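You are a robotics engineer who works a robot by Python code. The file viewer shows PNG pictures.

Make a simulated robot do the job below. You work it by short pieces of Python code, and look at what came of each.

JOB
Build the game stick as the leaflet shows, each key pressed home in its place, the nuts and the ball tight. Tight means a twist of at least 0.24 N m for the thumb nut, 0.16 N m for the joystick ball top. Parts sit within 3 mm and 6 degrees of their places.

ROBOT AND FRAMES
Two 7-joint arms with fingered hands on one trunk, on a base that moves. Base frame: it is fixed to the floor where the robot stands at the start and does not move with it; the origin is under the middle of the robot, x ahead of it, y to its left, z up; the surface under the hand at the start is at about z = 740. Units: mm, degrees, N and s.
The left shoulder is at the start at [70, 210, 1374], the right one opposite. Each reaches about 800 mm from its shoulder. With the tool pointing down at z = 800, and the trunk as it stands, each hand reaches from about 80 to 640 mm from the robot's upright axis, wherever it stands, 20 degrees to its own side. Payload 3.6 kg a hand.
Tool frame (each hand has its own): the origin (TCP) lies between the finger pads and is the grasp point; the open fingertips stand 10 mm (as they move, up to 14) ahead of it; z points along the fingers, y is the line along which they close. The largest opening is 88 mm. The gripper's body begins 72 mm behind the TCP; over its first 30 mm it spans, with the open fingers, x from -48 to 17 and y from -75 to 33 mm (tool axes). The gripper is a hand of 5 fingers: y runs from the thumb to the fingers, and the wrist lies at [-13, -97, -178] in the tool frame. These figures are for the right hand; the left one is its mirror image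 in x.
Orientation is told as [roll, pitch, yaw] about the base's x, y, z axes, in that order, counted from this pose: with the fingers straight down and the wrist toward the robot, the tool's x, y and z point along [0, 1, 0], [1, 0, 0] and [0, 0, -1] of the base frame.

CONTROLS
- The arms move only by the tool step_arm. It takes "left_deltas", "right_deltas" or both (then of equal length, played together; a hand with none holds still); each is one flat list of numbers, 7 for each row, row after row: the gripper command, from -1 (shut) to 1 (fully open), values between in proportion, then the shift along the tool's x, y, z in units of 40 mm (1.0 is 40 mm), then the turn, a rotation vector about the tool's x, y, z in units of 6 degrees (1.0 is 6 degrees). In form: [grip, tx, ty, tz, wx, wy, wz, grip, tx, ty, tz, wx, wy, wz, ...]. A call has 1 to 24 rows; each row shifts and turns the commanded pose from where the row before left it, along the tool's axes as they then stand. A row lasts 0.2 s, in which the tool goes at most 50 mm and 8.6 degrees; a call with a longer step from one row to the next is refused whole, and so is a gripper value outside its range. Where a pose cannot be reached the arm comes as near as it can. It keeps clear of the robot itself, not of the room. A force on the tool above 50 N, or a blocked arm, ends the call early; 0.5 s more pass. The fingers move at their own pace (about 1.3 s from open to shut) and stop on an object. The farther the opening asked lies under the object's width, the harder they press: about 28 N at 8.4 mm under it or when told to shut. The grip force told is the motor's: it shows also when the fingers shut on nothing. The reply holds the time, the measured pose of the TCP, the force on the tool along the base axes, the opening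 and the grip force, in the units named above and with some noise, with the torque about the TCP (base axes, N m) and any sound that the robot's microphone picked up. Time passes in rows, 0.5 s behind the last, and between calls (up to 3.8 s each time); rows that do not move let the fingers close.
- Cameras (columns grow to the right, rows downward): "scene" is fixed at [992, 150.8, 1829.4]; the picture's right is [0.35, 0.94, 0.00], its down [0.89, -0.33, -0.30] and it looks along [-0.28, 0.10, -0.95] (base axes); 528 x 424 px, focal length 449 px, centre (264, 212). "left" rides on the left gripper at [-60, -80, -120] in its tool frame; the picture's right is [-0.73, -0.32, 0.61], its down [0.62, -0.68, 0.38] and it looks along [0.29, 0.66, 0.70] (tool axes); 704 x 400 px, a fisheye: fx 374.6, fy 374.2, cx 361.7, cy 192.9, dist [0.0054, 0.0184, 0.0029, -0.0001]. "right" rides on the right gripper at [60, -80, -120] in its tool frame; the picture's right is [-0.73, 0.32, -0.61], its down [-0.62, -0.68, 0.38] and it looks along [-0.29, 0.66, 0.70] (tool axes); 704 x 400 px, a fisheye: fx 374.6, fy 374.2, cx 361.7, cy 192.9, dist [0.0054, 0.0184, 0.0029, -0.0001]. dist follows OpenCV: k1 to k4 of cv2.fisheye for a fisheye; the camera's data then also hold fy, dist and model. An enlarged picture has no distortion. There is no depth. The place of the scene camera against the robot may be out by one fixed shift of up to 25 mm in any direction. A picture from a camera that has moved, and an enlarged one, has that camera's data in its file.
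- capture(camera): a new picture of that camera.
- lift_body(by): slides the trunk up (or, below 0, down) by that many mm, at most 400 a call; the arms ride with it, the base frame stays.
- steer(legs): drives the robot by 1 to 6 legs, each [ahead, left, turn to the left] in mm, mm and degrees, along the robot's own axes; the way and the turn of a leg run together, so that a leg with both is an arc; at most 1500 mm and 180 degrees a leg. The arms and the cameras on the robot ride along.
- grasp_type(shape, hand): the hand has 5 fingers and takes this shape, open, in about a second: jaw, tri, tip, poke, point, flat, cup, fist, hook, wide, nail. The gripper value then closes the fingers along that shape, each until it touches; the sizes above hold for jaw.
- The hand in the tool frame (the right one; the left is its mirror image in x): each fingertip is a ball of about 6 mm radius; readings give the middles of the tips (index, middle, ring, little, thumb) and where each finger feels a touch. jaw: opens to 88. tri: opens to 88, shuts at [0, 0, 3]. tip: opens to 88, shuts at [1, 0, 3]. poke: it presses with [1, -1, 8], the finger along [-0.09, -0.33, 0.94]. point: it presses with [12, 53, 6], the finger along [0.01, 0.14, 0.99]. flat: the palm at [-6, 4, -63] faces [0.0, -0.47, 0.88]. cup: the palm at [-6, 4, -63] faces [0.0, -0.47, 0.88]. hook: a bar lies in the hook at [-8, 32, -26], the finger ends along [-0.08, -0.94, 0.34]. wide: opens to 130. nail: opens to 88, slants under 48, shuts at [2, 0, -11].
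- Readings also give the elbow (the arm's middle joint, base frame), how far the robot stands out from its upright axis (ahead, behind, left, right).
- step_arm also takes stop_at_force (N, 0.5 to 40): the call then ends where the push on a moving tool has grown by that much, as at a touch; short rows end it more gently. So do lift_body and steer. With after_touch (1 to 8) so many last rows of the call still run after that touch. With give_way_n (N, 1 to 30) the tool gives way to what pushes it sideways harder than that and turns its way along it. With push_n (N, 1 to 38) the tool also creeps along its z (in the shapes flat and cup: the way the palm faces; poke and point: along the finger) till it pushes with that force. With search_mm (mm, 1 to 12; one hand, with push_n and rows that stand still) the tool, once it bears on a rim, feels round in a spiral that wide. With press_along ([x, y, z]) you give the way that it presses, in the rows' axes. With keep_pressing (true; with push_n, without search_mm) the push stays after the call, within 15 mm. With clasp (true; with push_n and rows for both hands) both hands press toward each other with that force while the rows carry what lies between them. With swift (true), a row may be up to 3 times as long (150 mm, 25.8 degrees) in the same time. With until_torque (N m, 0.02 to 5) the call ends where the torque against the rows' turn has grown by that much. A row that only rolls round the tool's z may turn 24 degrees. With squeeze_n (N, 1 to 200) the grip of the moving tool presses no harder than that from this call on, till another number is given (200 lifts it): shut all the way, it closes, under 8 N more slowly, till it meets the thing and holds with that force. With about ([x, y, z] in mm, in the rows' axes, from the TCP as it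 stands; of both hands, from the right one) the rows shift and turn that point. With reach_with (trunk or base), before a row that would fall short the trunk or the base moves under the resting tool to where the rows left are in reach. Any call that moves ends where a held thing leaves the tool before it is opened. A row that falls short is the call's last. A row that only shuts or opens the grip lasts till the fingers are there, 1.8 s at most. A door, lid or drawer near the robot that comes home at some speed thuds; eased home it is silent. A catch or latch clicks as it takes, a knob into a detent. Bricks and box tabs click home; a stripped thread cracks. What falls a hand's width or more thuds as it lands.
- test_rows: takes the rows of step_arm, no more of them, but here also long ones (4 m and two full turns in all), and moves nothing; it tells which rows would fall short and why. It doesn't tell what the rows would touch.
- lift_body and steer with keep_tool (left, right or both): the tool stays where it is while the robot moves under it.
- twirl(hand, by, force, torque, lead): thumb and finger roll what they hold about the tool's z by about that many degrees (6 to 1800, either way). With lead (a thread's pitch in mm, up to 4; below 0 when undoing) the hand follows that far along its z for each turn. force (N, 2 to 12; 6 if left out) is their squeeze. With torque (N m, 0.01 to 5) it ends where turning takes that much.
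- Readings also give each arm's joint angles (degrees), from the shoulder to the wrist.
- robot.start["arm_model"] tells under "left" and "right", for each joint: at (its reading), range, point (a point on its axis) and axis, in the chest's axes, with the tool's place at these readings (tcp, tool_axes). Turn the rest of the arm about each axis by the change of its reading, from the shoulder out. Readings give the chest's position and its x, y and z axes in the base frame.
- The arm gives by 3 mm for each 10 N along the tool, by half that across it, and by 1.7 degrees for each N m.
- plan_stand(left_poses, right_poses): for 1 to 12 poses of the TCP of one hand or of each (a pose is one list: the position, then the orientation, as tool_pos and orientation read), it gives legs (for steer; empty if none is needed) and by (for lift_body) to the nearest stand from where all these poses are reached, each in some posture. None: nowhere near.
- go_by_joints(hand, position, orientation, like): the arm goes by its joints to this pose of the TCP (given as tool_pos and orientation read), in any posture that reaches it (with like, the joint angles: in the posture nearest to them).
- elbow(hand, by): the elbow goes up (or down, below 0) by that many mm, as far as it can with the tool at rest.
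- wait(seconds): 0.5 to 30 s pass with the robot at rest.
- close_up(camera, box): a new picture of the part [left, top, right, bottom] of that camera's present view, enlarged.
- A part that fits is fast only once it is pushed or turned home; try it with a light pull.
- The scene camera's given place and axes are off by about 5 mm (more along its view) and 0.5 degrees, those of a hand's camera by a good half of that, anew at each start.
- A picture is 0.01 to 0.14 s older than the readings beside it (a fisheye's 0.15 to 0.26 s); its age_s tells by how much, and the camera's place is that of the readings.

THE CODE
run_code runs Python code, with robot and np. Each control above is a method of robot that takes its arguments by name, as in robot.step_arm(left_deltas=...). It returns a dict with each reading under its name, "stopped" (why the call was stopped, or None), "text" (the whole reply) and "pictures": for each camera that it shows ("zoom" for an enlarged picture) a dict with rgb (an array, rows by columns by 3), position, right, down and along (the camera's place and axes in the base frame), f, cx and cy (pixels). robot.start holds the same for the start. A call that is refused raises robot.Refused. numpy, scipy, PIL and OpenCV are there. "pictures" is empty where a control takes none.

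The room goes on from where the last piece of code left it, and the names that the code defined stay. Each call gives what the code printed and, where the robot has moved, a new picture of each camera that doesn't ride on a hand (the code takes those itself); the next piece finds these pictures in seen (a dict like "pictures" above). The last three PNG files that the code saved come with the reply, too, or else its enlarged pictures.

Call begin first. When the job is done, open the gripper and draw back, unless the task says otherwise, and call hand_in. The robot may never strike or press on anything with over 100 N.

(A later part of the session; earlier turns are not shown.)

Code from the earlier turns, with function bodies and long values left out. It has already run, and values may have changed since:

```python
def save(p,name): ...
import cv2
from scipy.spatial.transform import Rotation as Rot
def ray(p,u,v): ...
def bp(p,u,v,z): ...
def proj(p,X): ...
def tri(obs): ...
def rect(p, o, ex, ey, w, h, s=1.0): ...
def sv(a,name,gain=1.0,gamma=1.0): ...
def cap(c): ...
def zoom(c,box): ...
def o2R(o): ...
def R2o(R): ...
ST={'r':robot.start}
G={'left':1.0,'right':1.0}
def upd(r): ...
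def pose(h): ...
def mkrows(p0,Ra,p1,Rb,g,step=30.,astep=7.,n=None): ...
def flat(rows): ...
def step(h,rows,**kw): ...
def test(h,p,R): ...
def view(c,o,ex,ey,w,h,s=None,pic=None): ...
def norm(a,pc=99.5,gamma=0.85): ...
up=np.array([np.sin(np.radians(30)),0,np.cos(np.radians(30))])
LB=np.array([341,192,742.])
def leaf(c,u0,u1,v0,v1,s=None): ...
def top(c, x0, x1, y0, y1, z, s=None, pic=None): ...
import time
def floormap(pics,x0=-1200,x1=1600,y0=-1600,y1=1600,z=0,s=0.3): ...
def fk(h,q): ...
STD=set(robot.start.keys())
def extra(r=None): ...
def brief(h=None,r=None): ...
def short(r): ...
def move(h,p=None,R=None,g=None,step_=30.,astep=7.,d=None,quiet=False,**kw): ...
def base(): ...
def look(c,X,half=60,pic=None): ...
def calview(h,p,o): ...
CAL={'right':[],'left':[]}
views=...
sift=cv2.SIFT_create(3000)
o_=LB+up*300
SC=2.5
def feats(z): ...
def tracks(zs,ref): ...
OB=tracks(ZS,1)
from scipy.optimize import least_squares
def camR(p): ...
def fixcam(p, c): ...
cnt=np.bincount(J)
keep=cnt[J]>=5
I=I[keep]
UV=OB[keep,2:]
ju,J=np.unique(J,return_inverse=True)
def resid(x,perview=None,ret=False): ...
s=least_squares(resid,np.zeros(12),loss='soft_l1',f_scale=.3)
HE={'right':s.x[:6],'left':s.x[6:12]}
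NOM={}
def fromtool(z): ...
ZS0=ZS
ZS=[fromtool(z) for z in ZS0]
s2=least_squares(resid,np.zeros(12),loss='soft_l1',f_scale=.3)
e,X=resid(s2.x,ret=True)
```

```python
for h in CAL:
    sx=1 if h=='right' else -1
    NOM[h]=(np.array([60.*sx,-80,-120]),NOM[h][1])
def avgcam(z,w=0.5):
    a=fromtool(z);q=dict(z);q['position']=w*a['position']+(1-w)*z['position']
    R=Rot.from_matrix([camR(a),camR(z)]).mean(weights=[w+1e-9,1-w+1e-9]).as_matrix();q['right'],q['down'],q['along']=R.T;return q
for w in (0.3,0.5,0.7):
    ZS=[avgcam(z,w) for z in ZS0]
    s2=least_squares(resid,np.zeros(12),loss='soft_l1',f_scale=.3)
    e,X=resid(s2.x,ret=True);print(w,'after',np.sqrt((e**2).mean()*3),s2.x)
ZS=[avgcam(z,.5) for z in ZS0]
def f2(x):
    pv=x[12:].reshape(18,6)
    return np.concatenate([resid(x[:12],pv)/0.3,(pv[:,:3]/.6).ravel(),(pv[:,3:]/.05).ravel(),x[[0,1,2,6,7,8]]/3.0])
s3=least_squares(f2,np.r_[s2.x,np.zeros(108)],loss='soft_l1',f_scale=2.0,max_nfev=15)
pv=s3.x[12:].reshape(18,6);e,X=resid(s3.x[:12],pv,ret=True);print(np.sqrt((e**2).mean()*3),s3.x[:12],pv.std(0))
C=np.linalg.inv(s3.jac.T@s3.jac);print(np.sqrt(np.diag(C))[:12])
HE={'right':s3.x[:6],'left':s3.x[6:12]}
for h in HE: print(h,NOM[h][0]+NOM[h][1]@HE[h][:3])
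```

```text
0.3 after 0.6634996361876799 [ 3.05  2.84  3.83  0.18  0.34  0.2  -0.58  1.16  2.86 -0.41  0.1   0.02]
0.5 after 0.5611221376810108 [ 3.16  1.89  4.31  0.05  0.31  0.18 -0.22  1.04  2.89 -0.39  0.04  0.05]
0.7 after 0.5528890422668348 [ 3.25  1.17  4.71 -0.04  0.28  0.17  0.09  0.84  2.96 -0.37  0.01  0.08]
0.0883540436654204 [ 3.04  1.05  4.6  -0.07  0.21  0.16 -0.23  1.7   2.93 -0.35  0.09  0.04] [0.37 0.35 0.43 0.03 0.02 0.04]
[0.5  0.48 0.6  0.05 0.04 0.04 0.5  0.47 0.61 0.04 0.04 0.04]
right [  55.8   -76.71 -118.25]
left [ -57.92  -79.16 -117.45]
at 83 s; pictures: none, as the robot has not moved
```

```python
def corr(z,c):
    z['cam']=c
    if c=='scene':
        return fixcam(z,HE['scene']) if 'scene' in HE else z
    z['tool']=pose(c)
    raw=z['position'].copy()
    q=fixcam(avgcam(z,.5),HE[c]);q['raw']=raw
    # best estimate of the tool pose that goes with this picture
    Rt=camR(q)@(NOM[c][1]@Rot.from_rotvec(np.radians(HE[c][3:])).as_matrix()).T
    q['tp']=q['position']-Rt@(NOM[c][0]+NOM[c][1]@HE[c][:3]);q['tR']=Rt
    return q
def cap(c): return corr(dict(robot.capture(camera=c)['pictures'][c]),c)
def zoom(c,box): return corr(dict(robot.close_up(camera=c,box=[int(round(b)) for b in box])['pictures']['zoom']),c)
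def intool(z):
    q=dict(z);R=z['tR'];q['position']=R.T@(z['position']-z['tp'])
    for k in('right','down','along'):q[k]=R.T@z[k]
    return q
def look(c,X,half=60,pic=None):
    P=pic or cap(c);q=proj(P,X);H,W=P['rgb'].shape[:2]
    half=min(half,H/2-1)
    u=np.clip(q[0],half,W-half);v=np.clip(q[1],half,H-half)
    return zoom(c,[u-half,v-half,u+half,v+half])
def Rz(a): return Rot.from_euler('z',a,degrees=True).as_matrix()
def leg_to(cur,tgt):
    # leg = arc: way and turn run together
    d=Rz(-cur[2])[:2,:2]@(np.array(tgt[:2],float)-cur[:2]);th=(tgt[2]-cur[2]+180)%360-180
    return [float(d[0]),float(d[1]),float(th)]
def drive(*tg,quiet=False,**kw):
    cur=base();legs=[]
    for t in tg:
        legs.append(leg_to(cur,t));cur=np.array(t,float)
    r=upd(robot.steer(legs=legs,**kw))
    if not quiet:print('base',base(),'t',r['t'])
    extra(r);return r
def lift(z,**kw):
    r=upd(robot.lift_body(by=float(z-ST['r']['chest position'][2]),**kw));extra(r);return r
move('left',[200,170,930],[0,0,0]);move('right',[200,-170,930],[0,0,0])
drive((-145,500,0),(20,500,0));brief()
```

```text
left pos [199.7, 167.3, 931.9] ori [0.1, 0.2, 0.1] F [0.6, -0.3, 0.3] M [0.03, 0.01, -0.01] gap 87.6 gf 0.2 q [-3, 45, -46, 127, -5, -69, 63] | t 84.8
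right pos [197.8, -168.4, 929.0] ori [-0.1, 0.2, -0.1] F [0.0, 0.0, -0.4] M [-0.01, 0.03, -0.01] gap 87.9 gf 0.0 q [-3, 46, -46, 127, -6, -69, 63] | t 87.0
base [ 12.6 500.5   0.6] t 91.7
left pos [357.6, 674.1, 931.5] ori [0.1, 0.4, 0.9] F [0.7, -0.3, 0.3] M [0.01, 0.0, 0.0] gap 87.6 gf 0.1 q [-3, 45, -46, 127, -5, -69, 63] | t 91.7
right pos [360.2, 335.9, 929.8] ori [-0.1, 0.4, 0.6] F [0.2, -0.1, -0.3] M [0.0, 0.02, -0.01] gap 87.9 gf 0.0 q [-3, 46, -46, 127, -5, -69, 63] | t 91.7
at 92 s; pictures: scene
```

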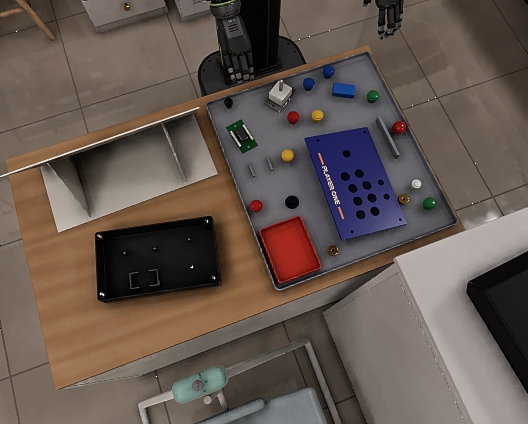

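```python
def grid(a,x0,x1,y0,y1,s,stepmm=20):
    a=np.ascontiguousarray(a)
    for x in range(int(np.ceil(x0/stepmm))*stepmm,int(x1)+1,stepmm):
        v=int(round((x1-x)*s));cv2.line(a,(0,v),(6,v),(255,255,0),1);cv2.putText(a,str(x),(7,v+4),0,.35,(255,255,0),1)
    for y in range(int(np.ceil(y0/stepmm))*stepmm,int(y1)+1,stepmm):
        u=int(round((y1-y)*s));cv2.line(a,(u,0),(u,6),(255,255,0),1);cv2.putText(a,str(y),(u-10,17),0,.35,(255,255,0),1)
    return a
def topz(z,x0,x1,y0,y1,zz,s=None,stepmm=20):
    s=s or 800/max(x1-x0,y1-y0)
    return grid(norm(rect(z,[x1,y1,zz],[0,-1,0],[-1,0,0],y1-y0,x1-x0,s)),x0,x1,y0,y1,s,stepmm)
move('left',[440,640,900],[0,0,0]);move('right',[440,330,900],[0,0,0])
V={}
V['L1']=zoom('left',[314,0,704,390]);V['R1']=zoom('right',[0,0,390,390])
sv(norm(V['L1']['rgb']),'a.png');sv(norm(V['R1']['rgb']),'b.png')
```

```text
left pos [435.6, 638.4, 899.5] ori [-0.1, -0.1, -0.2] F [-0.3, 0.6, 0.0] M [0.01, 0.01, -0.03] gap 87.6 gf 0.1 q [8, 33, -47, 108, -2, -65, 55] | t 93.1
right pos [444.3, 328.6, 901.8] ori [-0.1, -0.1, 0.2] F [-0.9, -0.3, 0.0] M [0.04, -0.01, 0.01] gap 87.9 gf 0.1 q [7, 39, -45, 109, 1, -62, 56] | t 94.2
at 94 s; pictures: scene, a.png, b.png
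```

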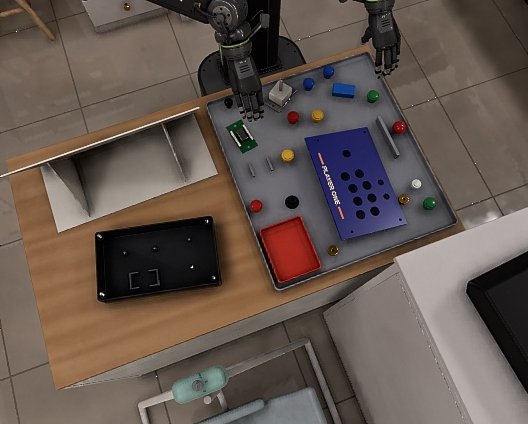

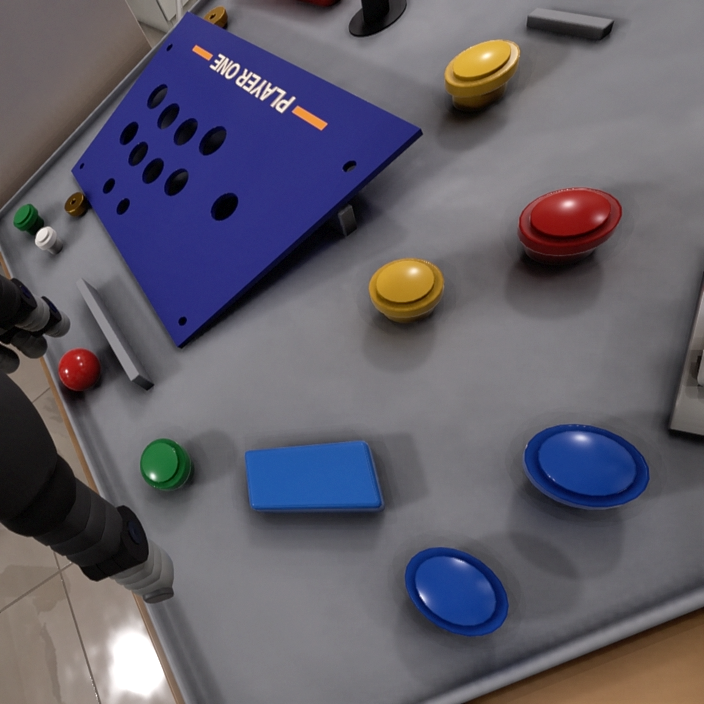

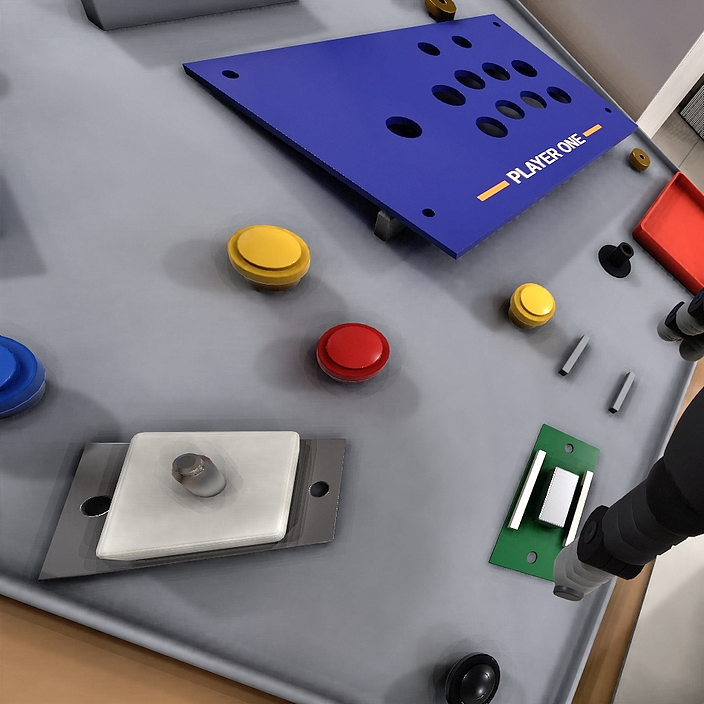

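```python
def wait(s=0.5): return upd(robot.wait(seconds=s))
def aim(z,X,half_mm=50,n=700,upv=(0,0,1)):
    # virtual pinhole looking straight at X
    a=np.array(X,float)-z['position'];dist=np.linalg.norm(a);a/=dist
    upv=np.array(upv,float);r=np.cross(a,upv);r/=np.linalg.norm(r);d=np.cross(a,r)
    q=dict(position=z['position'],right=r,down=d,along=a,f=n/2/half_mm*dist,cx=n/2,cy=n/2)
    U,W=np.meshgrid(np.arange(n),np.arange(n))
    m=proj(z,z['position']+ray(q,U,W)*100).astype(np.float32)
    q['rgb']=cv2.remap(z['rgb'],m[...,0],m[...,1],cv2.INTER_CUBIC)
    for k in('tp','tR','cam'):
        if k in z:q[k]=z[k]
    return q
def shot(c,X,half_mm=50,n=700,upv=(0,0,1)):
    P=cap(c);X=np.array(X,float);a=X-P['position'];dist=np.linalg.norm(a);a/=dist
    r=np.cross(a,np.array(upv,float));r/=np.linalg.norm(r);d=np.cross(a,r)
    q=proj(P,np.array([X+half_mm*(i*r+j*d)*(0.85 if i and j else 1) for i in(-1,0,1) for j in(-1,0,1)]));H,W=P['rgb'].shape[:2]
    box=[max(0,q[:,0].min()),max(0,q[:,1].min()),min(W,q[:,0].max()),min(H,q[:,1].max())]
    return aim(zoom(c,box),X,half_mm,n,upv)
wait()
A={}
for nme,X in dict(bat=[420,615,755],joy=[372,440,770],pcb=[440,290,750]).items():
    A[nme]=[shot('left',X,55,600),shot('right',X,55,600)]
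    sv(np.hstack([norm(a['rgb']) for a in A[nme]]),nme+'.png')
```

```text
Traceback (most recent call last):
  File "code26", line 23, in <module>
    A[nme]=[shot('left',X,55,600),shot('right',X,55,600)]
            ~~~~^^^^^^^^^^^^^^^^^
  File "code26", line 19, in shot
    return aim(zoom(c,box),X,half_mm,n,upv)
               ~~~~^^^^^^^
  File "code24", line 14, in zoom
    def zoom(c,box): return corr(dict(robot.close_up(camera=c,box=[int(round(b)) for b in box])['pictures']['zoom']),c)
                                      ~~~~~~~~~~~~~~^^^^^^^^^^^^^^^^^^^^^^^^^^^^^^^^^^^^^^^^^^^
Refused: 726 is not a number from 0 to 704
at 95 s; pictures: scene, bat.png, joy.png
```

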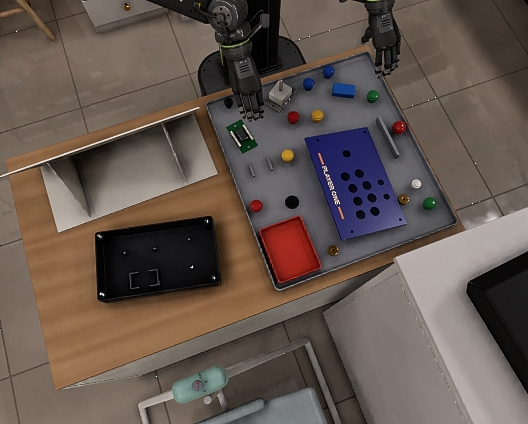

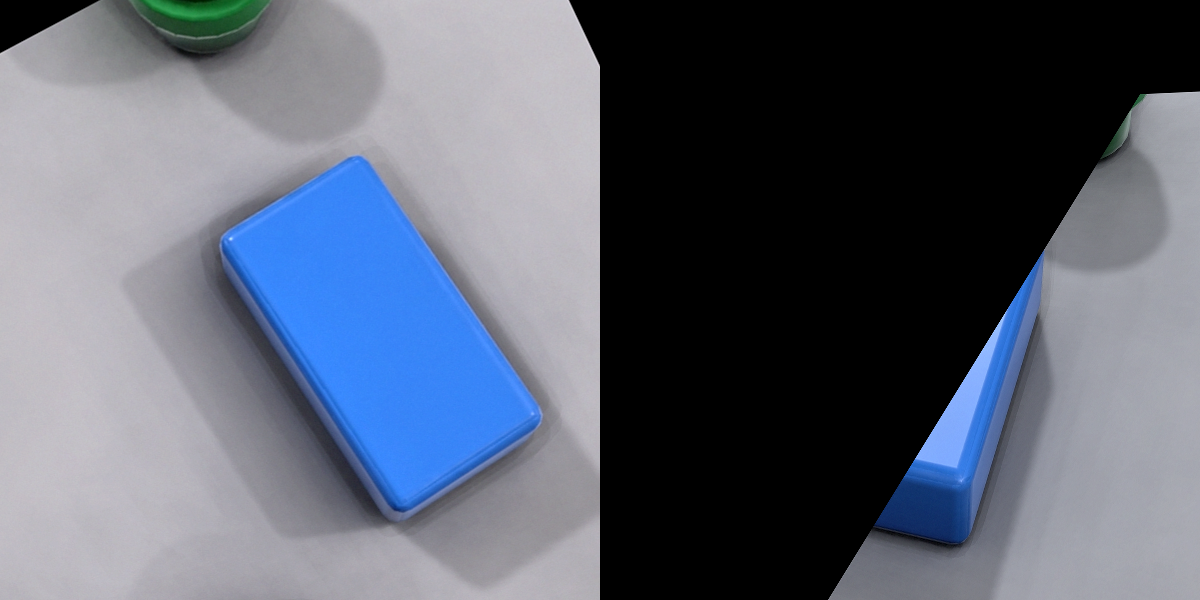

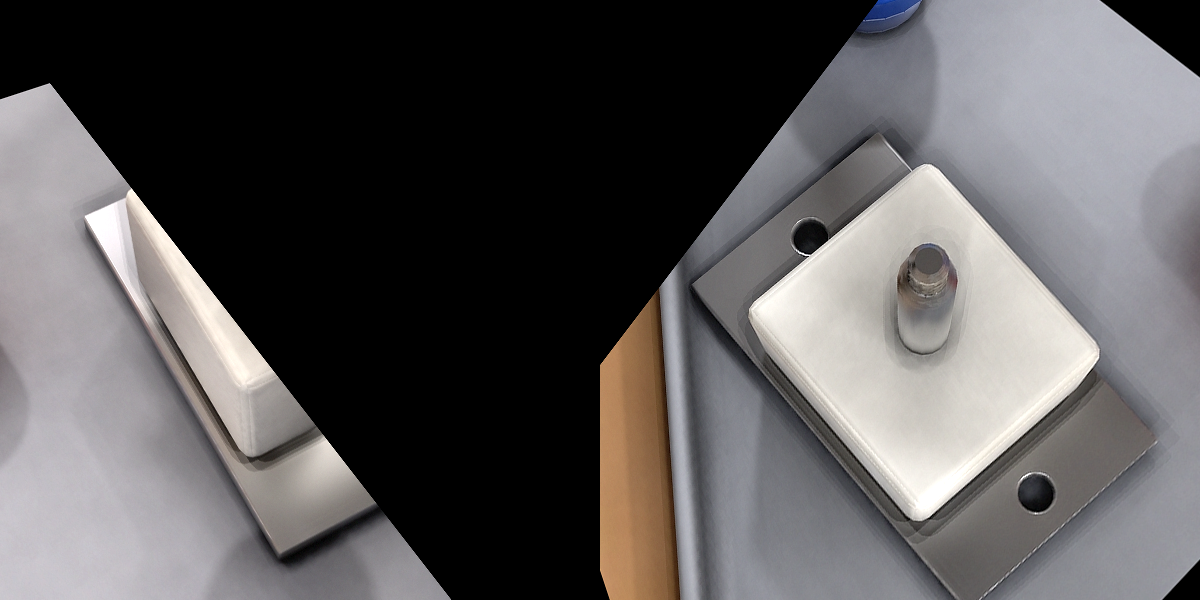

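```python
def tiles(c):
    if c=='right': bx=[[0,0,210,210],[0,190,210,400],[170,0,380,210],[170,190,380,400]]
    else: bx=[[494,0,704,210],[494,190,704,400],[324,0,534,210],[324,190,534,400]]
    return [zoom(c,b) for b in bx]
def aimT(T,X,half_mm=50,n=600,upv=(0,0,1)):
    out=None
    for z in T:
        q=aim(z,X,half_mm,n,upv)
        m=aim(dict(z,rgb=np.full(z['rgb'].shape[:2],255,np.uint8)),X,half_mm,n,upv)['rgb']>250
        m=cv2.erode(m.astype(np.uint8),np.ones((3,3)))>0
        if out is None: out=q;M=m
        else:
            k=m&~M;out['rgb'][k]=q['rgb'][k];M|=m
    return out
SV={}
def surv(name,h,p=None,o=None):
    if p is not None: move(h,p,o,quiet=True)
    wait();SV[name]=tiles(h)
t0=time.time()
surv('L1','left');surv('R1','right')
surv('R2','right',[400,400,880],[0,0,15])
move('right',[380,330,900],[0,0,0],quiet=True);surv('R3','right')
surv('L2','left',[350,640,880],[0,0,-15])
surv('L3','left',[400,570,900],[0,0,-25])
print(time.time()-t0);brief()
def multi(names,X,half,fn,n=500,upv=(1,0,0)):
    qs=[aimT(SV[k],X,half,n,upv) for k in names]
    sv(np.hstack([norm(q['rgb']) for q in qs]),fn);return qs
Qb=multi(['L1','L2','L3'],[420,612,755],45,'a.png')
Qj=multi(['R1','R2','L3'],[372,440,775],55,'b.png')
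Qp=multi(['R1','R2','R3'],[440,290,750],55,'c.png')
```

```text
86.87892508506775
left pos [399.2, 568.0, 904.8] ori [-0.2, -0.3, -25.2] F [-0.4, 0.2, 0.1] M [-0.01, -0.02, 0.0] gap 87.6 gf 0.0 q [12, 33, -57, 112, 5, -58, 40] | t 102.4
right pos [378.5, 326.6, 897.3] ori [0.4, 0.2, 0.3] F [0.5, -0.2, 0.2] M [0.0, 0.0, 0.03] gap 87.9 gf 0.1 q [-2, 44, -46, 118, -5, -62, 63] | t 102.4
  >> left_mean force: [-0.33, 0.23, 0.01]
  >> right_mean force: [-0.12, 0.0, 0.25]
at 102 s; pictures: scene, a.png, b.png, c.png
```

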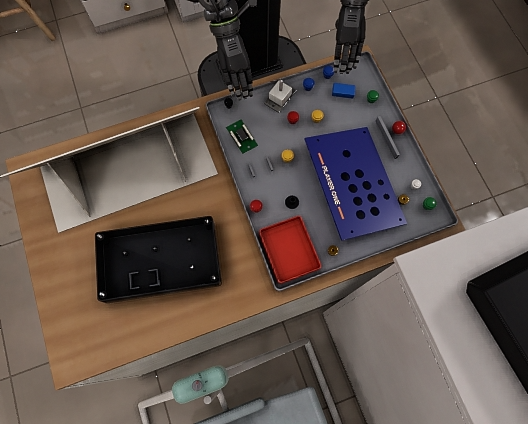

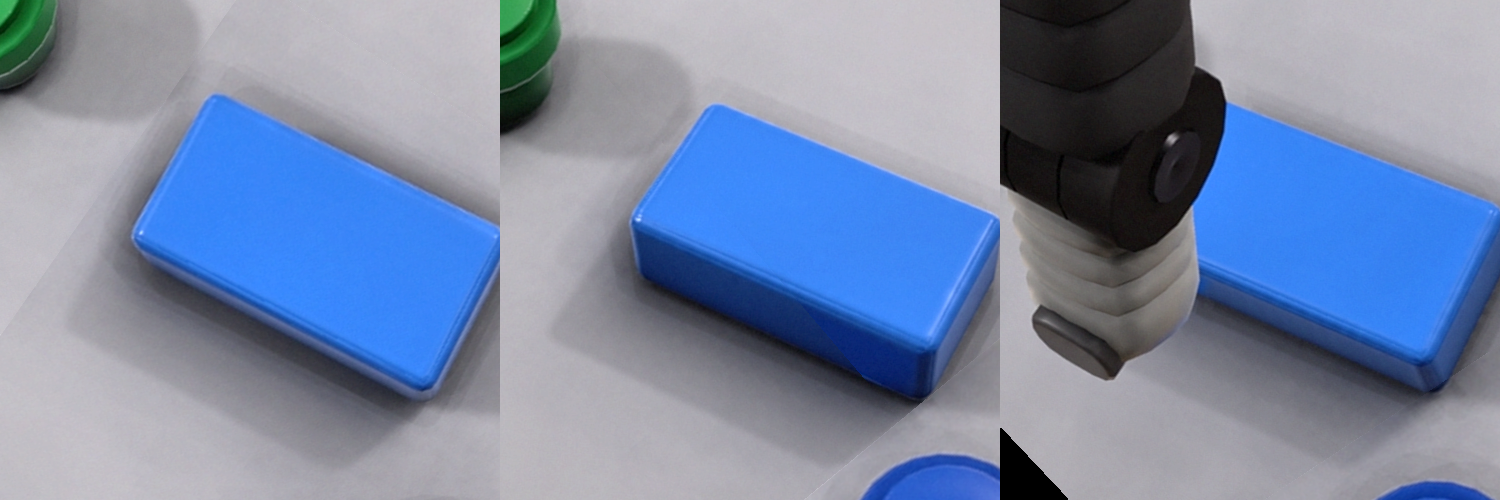

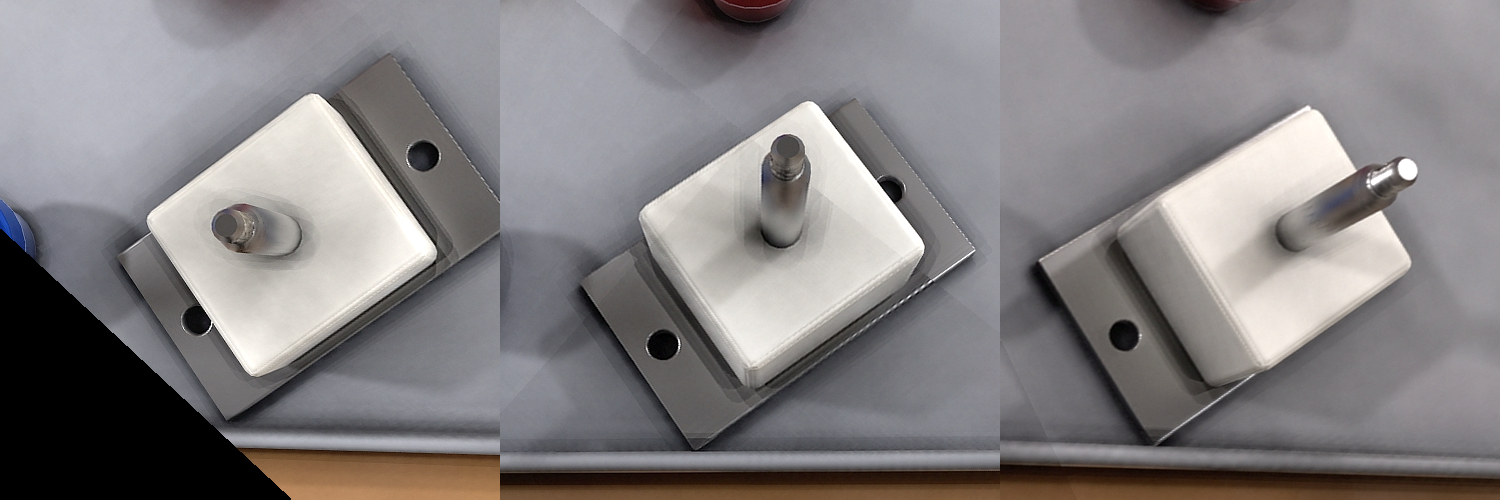

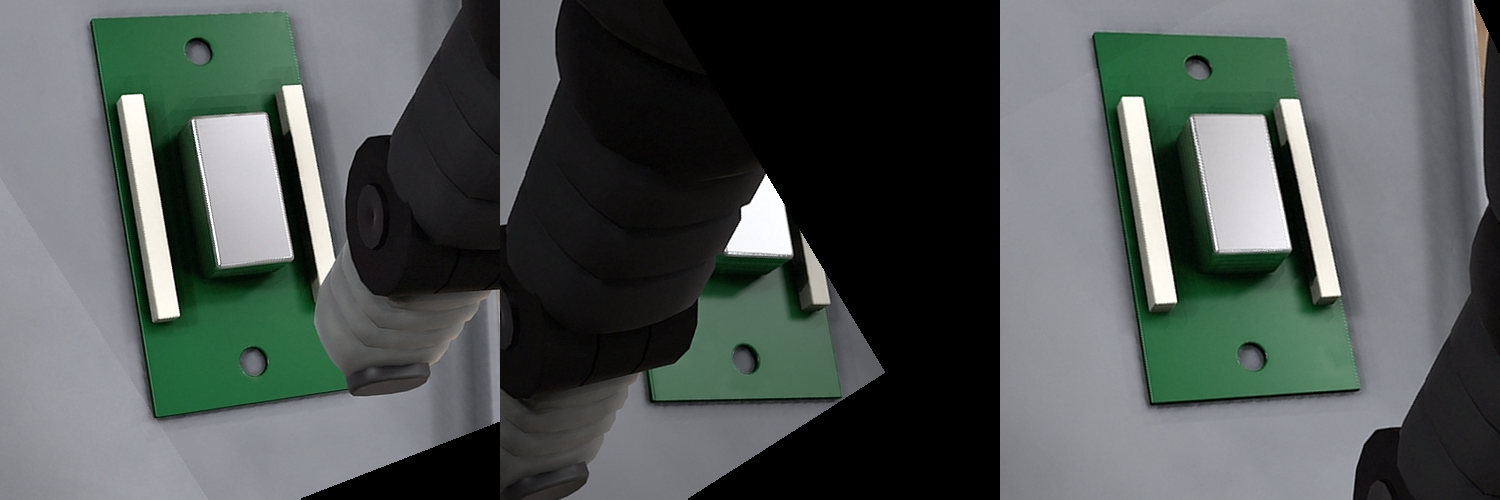

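```python
def T3(Q,pts,name='',n=500):
    obs=[(Q[int(u//n)],u%n,v) for u,v in pts];X,res=tri(obs);print(name,X,res);return X
b=[T3(Qb,p,'bat') for p in [[(216,96),(714,105)],[(133,237),(633,218)],[(426,394),(929,347),(1429,368)]]]
print(np.linalg.norm(b[0]-b[1]),np.linalg.norm(b[1]-b[2]))
j1=T3(Qj,[(196,321),(663,344),(1124,335)],'hole1');j2=T3(Qj,[(423,156),(891,188)],'hole2');print(np.linalg.norm(j1-j2),(j1+j2)/2)
T3(Qj,[(226,222),(787,147),(1408,169)],'shaft top')
c1=T3(Qj,[(117,256),(580,280),(1039,260)],'plate c');c2=T3(Qj,[(228,419),(696,448),(1156,443)],'plate c');c3=T3(Qj,[(392,53),(856,99)],'plate c');print(np.linalg.norm(c1-c2),np.linalg.norm(c1-c3))
w=[T3(Qj,p,'body') for p in [[(148,216),(641,211),(1164,201)],[(253,374),(751,365),(1262,369)],[(436,257),(923,246),(1410,264)],[(314,95),(809,102),(1315,112)]]]
print([np.linalg.norm(w[i]-w[i-1]) for i in range(4)],np.mean(w,0))
p1=T3(Qp,[(198,51),(1197,67)],'pcb h');p2=T3(Qp,[(253,361),(745,358),(1251,356)],'pcb h');print(np.linalg.norm(p1-p2))
k=[T3(Qp,p,'pcb c') for p in [[(91,18),(1093,33)],[(286,12),(1285,38)],[(156,416),(650,401),(1150,403)]]];print(np.linalg.norm(k[0]-k[1]),np.linalg.norm(k[0]-k[2]))
k=[T3(Qp,p,'can') for p in [[(191,117),(1190,114)],[(267,112),(1270,116)],[(294,259),(793,256),(1291,250)],[(217,267),(1216,253)]]];print([np.linalg.norm(k[i]-k[i-1]) for i in range(4)],np.mean(k,0))
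T3(Qp,[(118,96),(1118,97)],'strip');T3(Qp,[(143,94),(1142,97)],'strip');T3(Qp,[(179,316),(1177,303)],'strip')
```

```text
bat [446.71 617.79 763.28] [0.65 0.65]
bat [420.78 631.94 764.34] [0.36 0.36]
bat [392.43 580.99 764.7 ] [0.38 1.51 1.53]
29.55435498391246 58.3040848475339
hole1 [355.63 460.17 749.1 ] [0.83 0.81 0.31]
hole2 [394.99 404.49 748.26] [0.52 0.52]
68.1860409481761 [375.31 432.33 748.68]
shaft top [375.47 432.55 829.41] [0.56 0.86 0.37]
plate c [371.48 480.7  748.9 ] [0.73 0.87 0.21]
plate c [331.46 451.97 748.82] [0.57 0.81 0.37]
plate c [420.52 412.16 744.6 ] [0.61 0.61]
49.266669888717814 84.38773489370136
body [379.31 462.56 780.2 ] [0.73 1.08 0.45]
body [345.38 439.06 778.84] [0.63 0.88 0.3 ]
body [371.53 400.87 777.49] [1.93 1.6  0.62]
body [405.22 425.77 778.81] [0.7  0.97 0.3 ]
[np.float64(45.024351545547034), np.float64(41.30470171410055), np.float64(46.309595052152474), np.float64(41.917865988757825)] [375.36 432.07 778.83]
pcb h [485.26 302.66 749.9 ] [0.26 0.26]
pcb h [416.43 288.26 745.73] [0.54 0.39 0.33]
70.44271693586893
pcb c [490.45 327.04 748.07] [0.31 0.31]
pcb c [497.83 281.25 750.34] [0.01 0.01]
pcb c [403.81 309.64 743.48] [0.78 0.49 0.49]
46.432903811824666 88.48697438748852
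can [465.07 307.39 761.08] [0.18 0.18]
can [468.89 289.08 759.85] [0.41 0.41]
can [437.1  283.19 757.71] [0.65 0.46 0.36]
can [433.02 300.82 759.78] [0.06 0.06]
[np.float64(32.7396649183184), np.float64(18.749041189914767), np.float64(32.39685529692723), np.float64(18.21062500061909)] [451.02 295.12 759.6 ]
strip [470.32 321.97 754.58] [0.28 0.28]
strip [471.52 316.48 754.47] [0.33 0.33]
strip [423.39 307.13 753.25] [0.13 0.13]
at 102 s; pictures: none, as the robot has not moved
```

```python
STD|={'left_mean force','right_mean force'}
def toW(p):
    b=base();return Rz(b[2])@np.array(p,float)+np.array([b[0],b[1],0])
def carry(h,z=930,x=345,y=170,yaw=0,**kw):
    s=1 if h=='left' else -1
    return move(h,toW([x,s*y,z]),[0,0,base()[2]+yaw],**kw)
carry('left',quiet=True);carry('right',quiet=True)
t0=time.time()
drive((-180,500,0),(-180,-760,0),(200,-800,0))
drive((200,-800,90));drive((720,-800,90),(720,-600,90));brief();print(time.time()-t0)
```

```text
base [ 204.5 -819.3    0.1] t 115.2
base [ 191.7 -810.6   89.7] t 119.2
base [ 743.5 -607.7   89.3] t 124.3
left pos [579.2, -257.0, 929.6] ori [0.2, 0.2, 89.1] F [-0.4, -0.2, 0.3] M [-0.03, 0.03, -0.01] gap 87.6 gf 0.0 q [-3, 45, -46, 126, -5, -68, 62] | t 124.3
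right pos [920.0, -263.3, 930.0] ori [-0.3, 0.0, 88.7] F [-0.6, 0.1, 0.1] M [-0.02, 0.0, 0.01] gap 87.9 gf 0.0 q [-4, 45, -45, 127, -6, -69, 63] | t 124.3
29.534497022628784
at 124 s; pictures: scene
```

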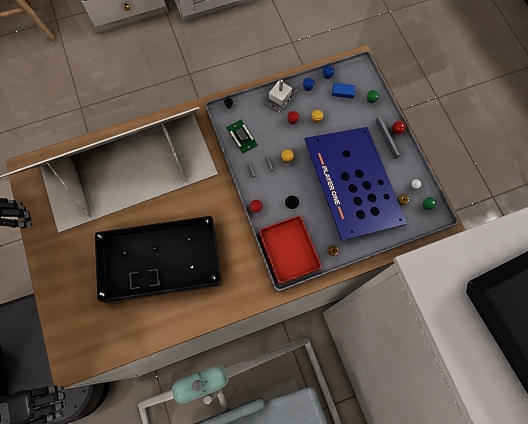

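```python
drive((740,-560,90))
surv('CL1','left',[640,-110,900],[0,0,90])
surv('CR1','right',[850,-110,900],[0,0,100])
brief()
def topT(T,x0,x1,y0,y1,zz,s=None,stepmm=20,gamma=0.6):
    s=s or 900/max(x1-x0,y1-y0);out=None
    for z in T:
        a=rect(z,[x1,y1,zz],[0,-1,0],[-1,0,0],y1-y0,x1-x0,s)
        m=rect(dict(z,rgb=np.full(z['rgb'].shape[:2],255,np.uint8)),[x1,y1,zz],[0,-1,0],[-1,0,0],y1-y0,x1-x0,s)>250
        m=cv2.erode(m.astype(np.uint8),np.ones((3,3)))>0
        if out is None:out=a;M=m
        else:k=m&~M;out[k]=a[k];M|=m
    return grid(norm(out,gamma=gamma),x0,x1,y0,y1,s,stepmm)
sv(topT(SV['CL1'],560,840,-200,180,745,s=3),'a.png');sv(topT(SV['CR1'],560,840,-200,180,745,s=3),'b.png')
```

```text
base [ 745.5 -578.6   89.7] t 127.4
  >> stops so far: 1
  >> stopped in leg 1: the robot was blocked (the scanner: something stands in the base's way); the commanded pose is now the measured one
left pos [639.5, -107.7, 901.0] ori [0.1, -0.2, 90.2] F [-0.1, -0.5, 0.4] M [0.02, -0.02, 0.02] gap 87.6 gf 0.0 q [15, 25, -49, 99, -1, -66, 54] | t 131.8
right pos [847.7, -111.0, 900.5] ori [0.1, 0.0, 99.9] F [0.9, -0.1, 0.9] M [-0.01, -0.04, 0.02] gap 87.9 gf 0.2 q [16, 29, -50, 99, 6, -60, 45] | t 131.8
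  >> stops so far: 1
at 132 s; pictures: scene, a.png, b.png
```

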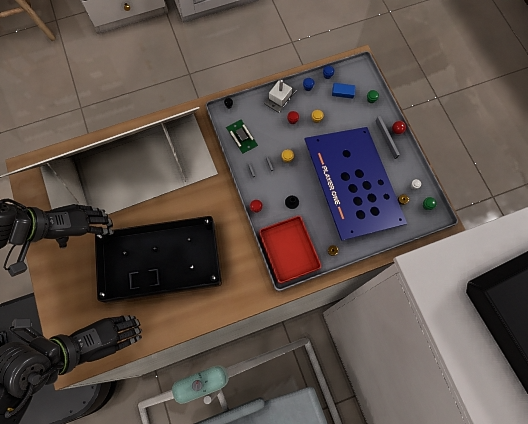

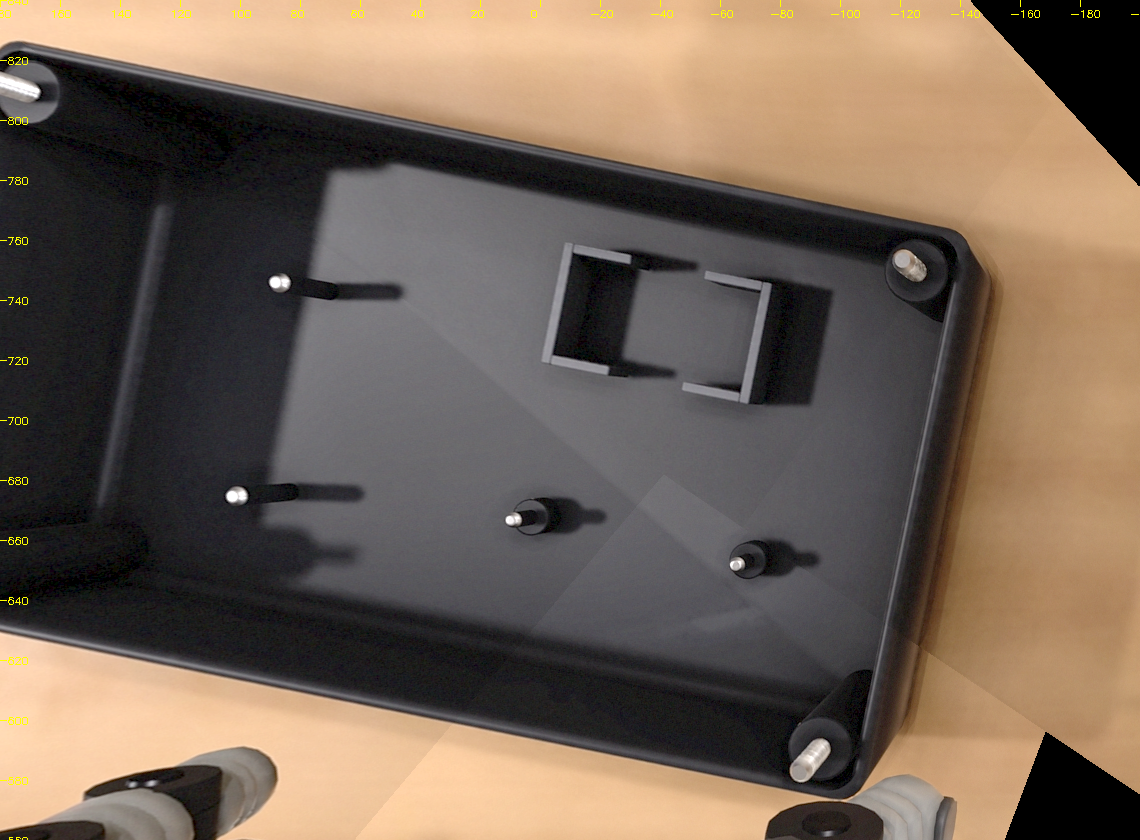

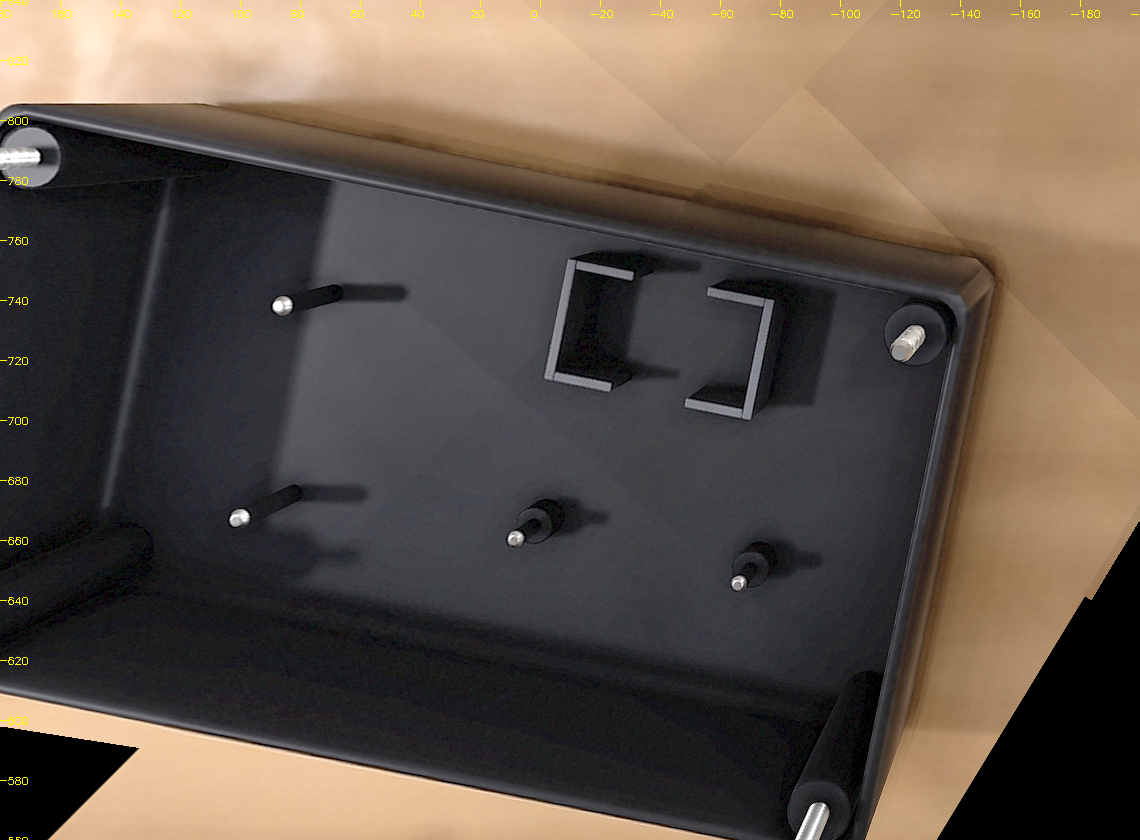

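```python
STD|={'stops so far'}
def triP(items):
    A=np.zeros((3,3));b=np.zeros(3);L=[]
    for o,X in items:
        d=np.array(X,float)-o;d/=np.linalg.norm(d);M=np.eye(3)-np.outer(d,d);A+=M;b+=M@o;L.append((o,M))
    X=np.linalg.solve(A,b);return X,np.array([np.linalg.norm(M@(X-o)) for o,M in L])
oa=SV['CL1'][0]['position'];ob=SV['CR1'][0]['position']
W_=lambda u,v:[840-v/3,180-u/3,745]
C3={}
for k,(a,b) in dict(jpinA=((279,282),(282,306)),jpinB=((236,495),(239,518)),ppinA=((513,520),(515,538)),ppinB=((737,565),(738,583)),
  cr1=((565,243),(569,260)),cr2=((541,362),(545,379)),cr3=((750,404),(752,419)),cr4=((772,283),(774,300)),crgap1=((630,259),(633,276)),crgap2=((706,275),(708,291)),
  studNE=((904,261),(901,350)),bossNE=((917,270),(916,333)),bossNW=((28,92),(30,156)),bossSE=((821,748),(819,812)),pstandA=((531,517),(535,524)),pstandB=((747,560),(750,568))).items():
    X,res=triP([(oa,W_(*a)),(ob,W_(*b))]);C3[k]=X;print(k,X,res)
for a,b in [('jpinA','jpinB'),('ppinA','ppinB'),('cr1','cr2'),('cr1','cr4'),('crgap1','crgap2'),('bossNE','bossNW'),('bossNE','bossSE')]:
    d=C3[a]-C3[b];print(a,b,np.linalg.norm(d[:2]),np.degrees(np.arctan2(d[1],d[0])))
q1=aimT(SV['CL1'],[700,-50,760],80,750,(0,0,1));q2=aimT(SV['CR1'],[700,90,760],90,750,(0,0,1))
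sv(np.hstack([norm(q1['rgb'],gamma=.5),norm(q2['rgb'],gamma=.5)]),'a.png')
```

```text
jpinA [742.61  67.31 763.88] [0.51 0.51]
jpinB [676.6   80.93 763.62] [0.49 0.49]
ppinA [668.38  -2.11 759.74] [0.42 0.42]
ppinB [654.16 -72.54 759.61] [0.34 0.34]
cr1 [755.88 -17.99 758.48] [0.69 0.69]
cr2 [718.21 -10.58 758.77] [0.68 0.68]
cr3 [704.99 -75.72 757.17] [0.45 0.45]
cr4 [743.25 -83.3  758.57] [0.48 0.48]
crgap1 [750.83 -38.46 758.53] [0.58 0.58]
crgap2 [745.92 -62.02 757.8 ] [0.45 0.45]
studNE [ 741.12 -136.03  803.97] [0.47 0.47]
bossNE [ 741.5  -136.21  789.52] [0.51 0.51]
bossNW [790.91 111.06 789.79] [0.53 0.53]
bossSE [ 608.65 -109.66  790.56] [0.37 0.37]
pstandA [668.37  -2.06 751.2 ] [0.6 0.6]
pstandB [654.46 -72.55 751.85] [0.54 0.54]
jpinA jpinB 67.40566204098933 -11.660944096044908
ppinA ppinB 71.84329464657847 78.5867668183704
cr1 cr2 38.39383279101314 -11.122290617318853
cr1 cr4 66.52424032059558 79.05474859350383
crgap1 crgap2 24.06554004707273 78.23178227418168
bossNE bossNW 252.15402781049403 -101.29926822659368
bossNE bossSE 135.48095154447407 -11.30225752477765
at 132 s; pictures: a.png
```

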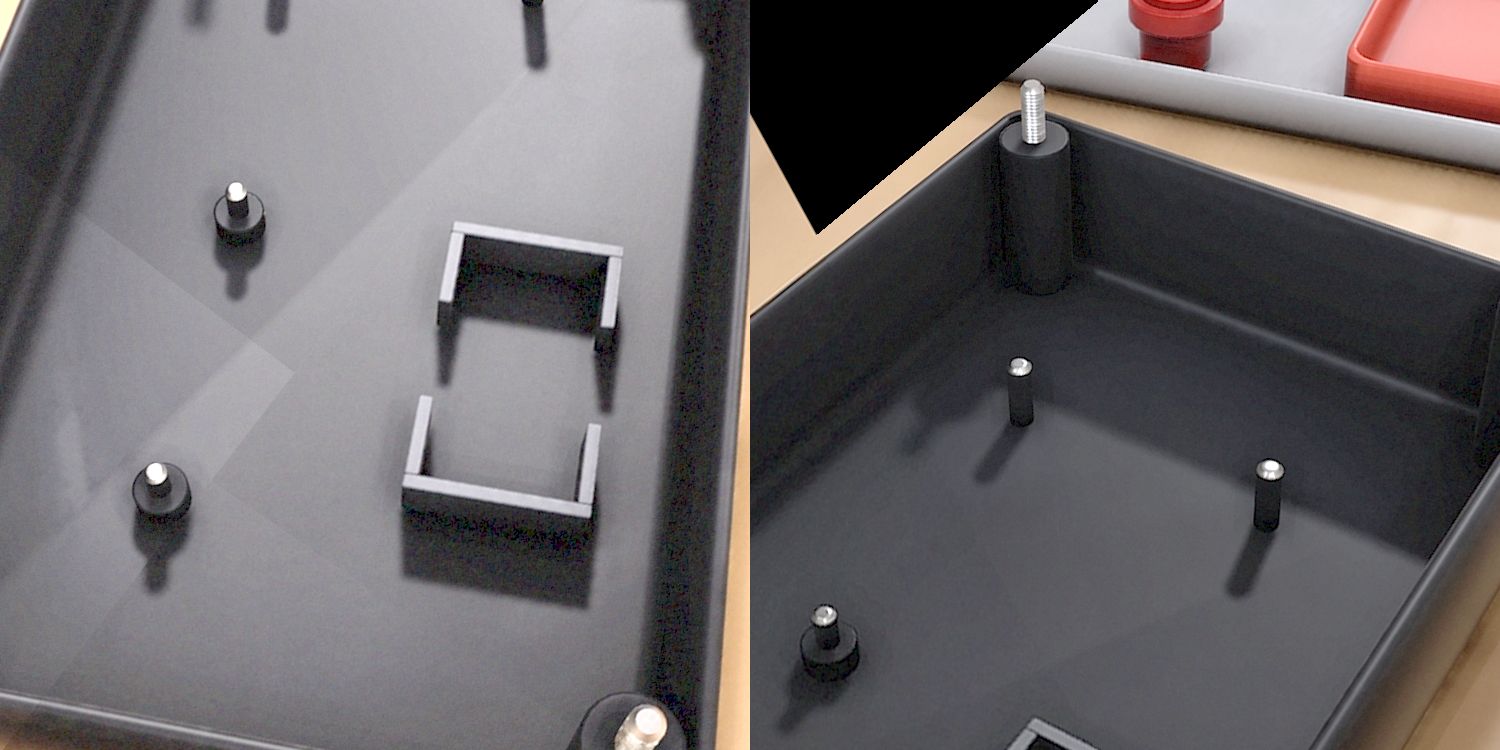

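```python
def grip(h,g,**kw): return step(h,[[g,0,0,0,0,0,0]],**kw)
def shape(h,s):
    r=upd(robot.grasp_type(shape=s,hand=h));G[h]=1.0;return r
ims=[]
for s in ['tip','tri','nail']:
    shape('right',s)
    row=[]
    for g in [0.3,-0.3,-0.75]:
        r=grip('right',g);wait();print(s,g,ST['r']['right_finger_gap'],ST['r']['right_fingertips'])
        row.append(norm(cap('right')['rgb'][100:400,170:570]))
    ims.append(np.hstack(row))
sv(np.vstack(ims),'a.png')
```

```text
tip 0.3 57.8 [[0.5, 33.5, 4.0], [-7.2, -2.8, -39.9], [-20.6, -6.2, -46.1], [-30.2, -6.8, -51.5], [-0.2, -34.7, 2.9]]
tip -0.3 31.9 [[0.4, 21.0, 2.9], [-6.9, -3.0, -39.3], [-20.6, -6.2, -46.1], [-30.8, -7.2, -52.2], [0.3, -21.2, 2.9]]
tip -0.75 10.2 [[0.0, 11.1, 4.1], [-6.9, -3.0, -39.3], [-20.6, -6.2, -46.1], [-30.8, -7.2, -52.2], [0.1, -12.1, 1.9]]
tri 0.3 59.1 [[7.5, 35.5, 3.6], [-6.7, 35.4, 3.2], [-20.7, -5.9, -47.3], [-29.8, -6.8, -51.2], [0.4, -35.5, 2.6]]
tri -0.3 28.8 [[6.9, 20.8, 4.2], [-7.3, 21.1, 3.0], [-20.7, -5.9, -47.3], [-30.9, -7.3, -52.4], [-0.3, -21.4, 3.0]]
tri -0.75 9.5 [[7.0, 11.6, 3.9], [-7.0, 12.4, 4.0], [-20.7, -5.9, -47.3], [-30.9, -7.3, -52.4], [-0.5, -11.5, 2.9]]
nail 0.3 57.1 [[0.6, 33.8, -4.9], [-7.3, -2.7, -40.1], [-20.7, -5.9, -47.3], [-30.9, -7.3, -52.4], [-0.7, -34.4, -5.8]]
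nail -0.3 30.1 [[1.5, 20.7, -9.2], [-7.3, -2.7, -40.1], [-21.2, -5.5, -45.6], [-30.9, -7.3, -52.4], [0.2, -21.6, -11.0]]
nail -0.75 10.8 [[2.4, 11.8, -11.2], [-6.8, -3.5, -38.8], [-21.2, -5.5, -45.6], [-30.5, -6.5, -51.4], [1.5, -11.3, -11.4]]
at 151 s; pictures: scene, a.png
```

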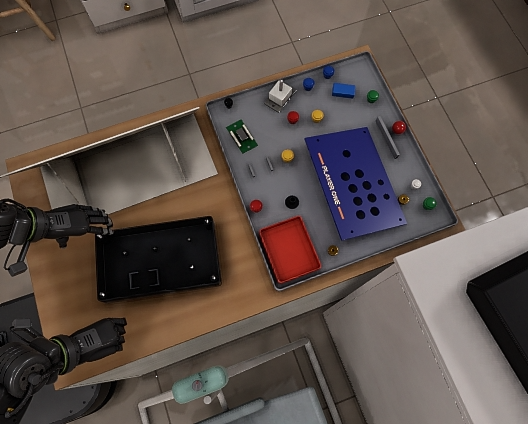

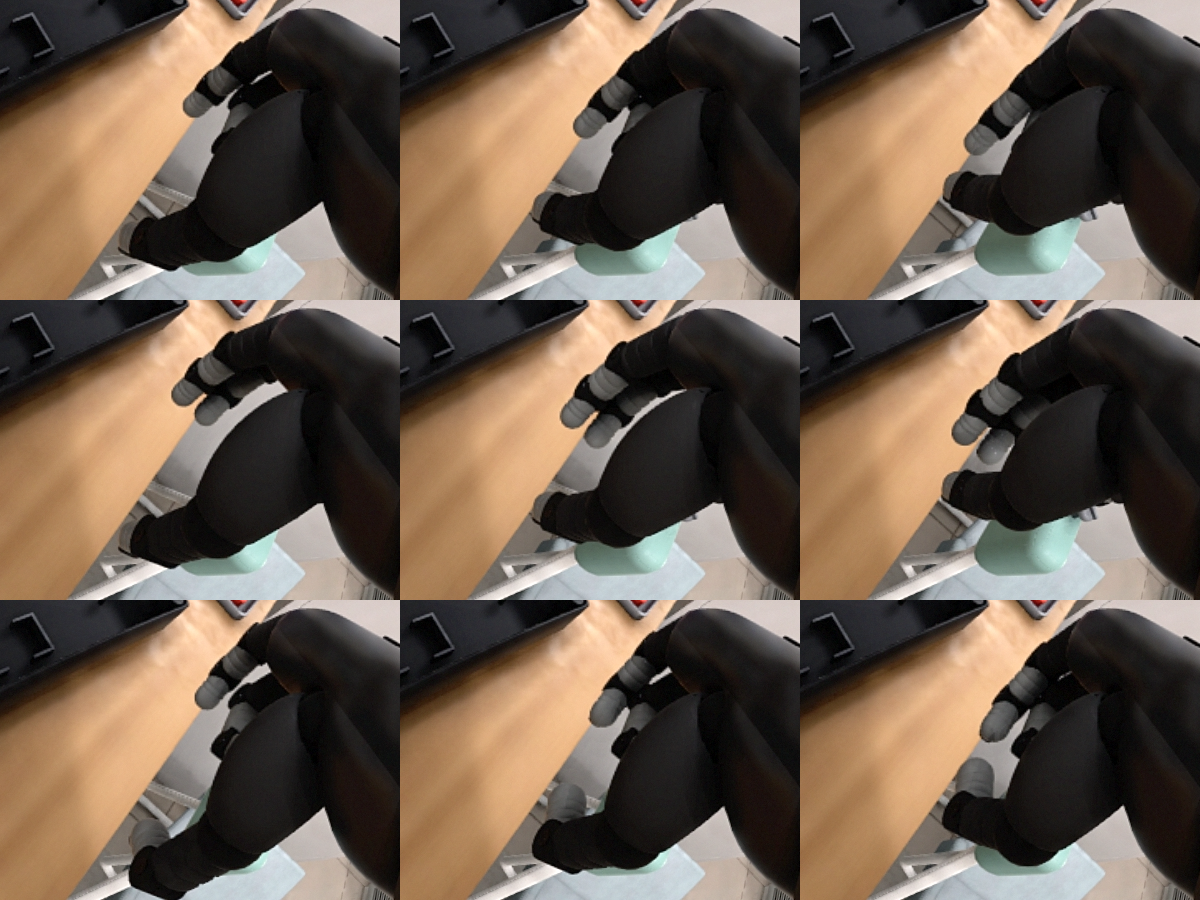

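```python
def chestz(): return ST['r']['chest position'][2]
def to_tray(y,x=0):
    b=base()
    drive((b[0],-790,90),(200,-800,90),quiet=True)
    drive((200,-800,0),quiet=True)
    drive((-180,-760,0),(-180,y,0),quiet=True)
    drive((x,y,0))
def to_case(x=740,y=-595):
    b=base()
    drive((-180,b[1],0),(-180,-760,0),(200,-800,0),quiet=True)
    drive((200,-800,90),quiet=True)
    drive((x,-790,90),quiet=True);drive((x,y-15,90),quiet=True)
    if abs(base()[1]-y)>6 or abs(base()[2]-90)>1: drive((x,y,90),quiet=True)
    print('base',base())
def gw(w): return float(np.clip(w/44.-1,-1,1))
shape('right','tip');shape('left','tri')
carry('left',quiet=True);carry('right',quiet=True)
to_tray(720);brief()
move('right',[419.5,599.4,830],[0,0,-29.2],g=gw(46))
wait();z=shot('right',[419.5,599.4,760],60);sv(norm(z['rgb']),'a.png')
```

```text
base [ -6.1 710.6   0.2] t 177.6
left pos [340.3, 881.1, 927.8] ori [-0.3, 0.3, -0.1] F [0.3, 0.1, -0.2] M [0.01, -0.01, -0.01] gap 86.3 gf 0.0 q [-4, 45, -46, 127, -6, -69, 63] | t 177.6
right pos [348.2, 538.7, 930.1] ori [0.0, 0.2, 0.3] F [1.5, -0.1, -0.3] M [0.01, 0.04, 0.0] gap 87.9 gf 0.0 q [-3, 46, -45, 126, -4, -68, 62] | t 177.6
right pos [420.9, 598.7, 832.2] ori [-0.1, 0.1, -29.1] F [-0.5, 0.4, 0.6] M [0.01, -0.01, 0.03] gap 45.9 gf 0.1 q [5, 15, -45, 89, -22, -74, 80] | t 179.7
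at 180 s; pictures: scene, a.png
```

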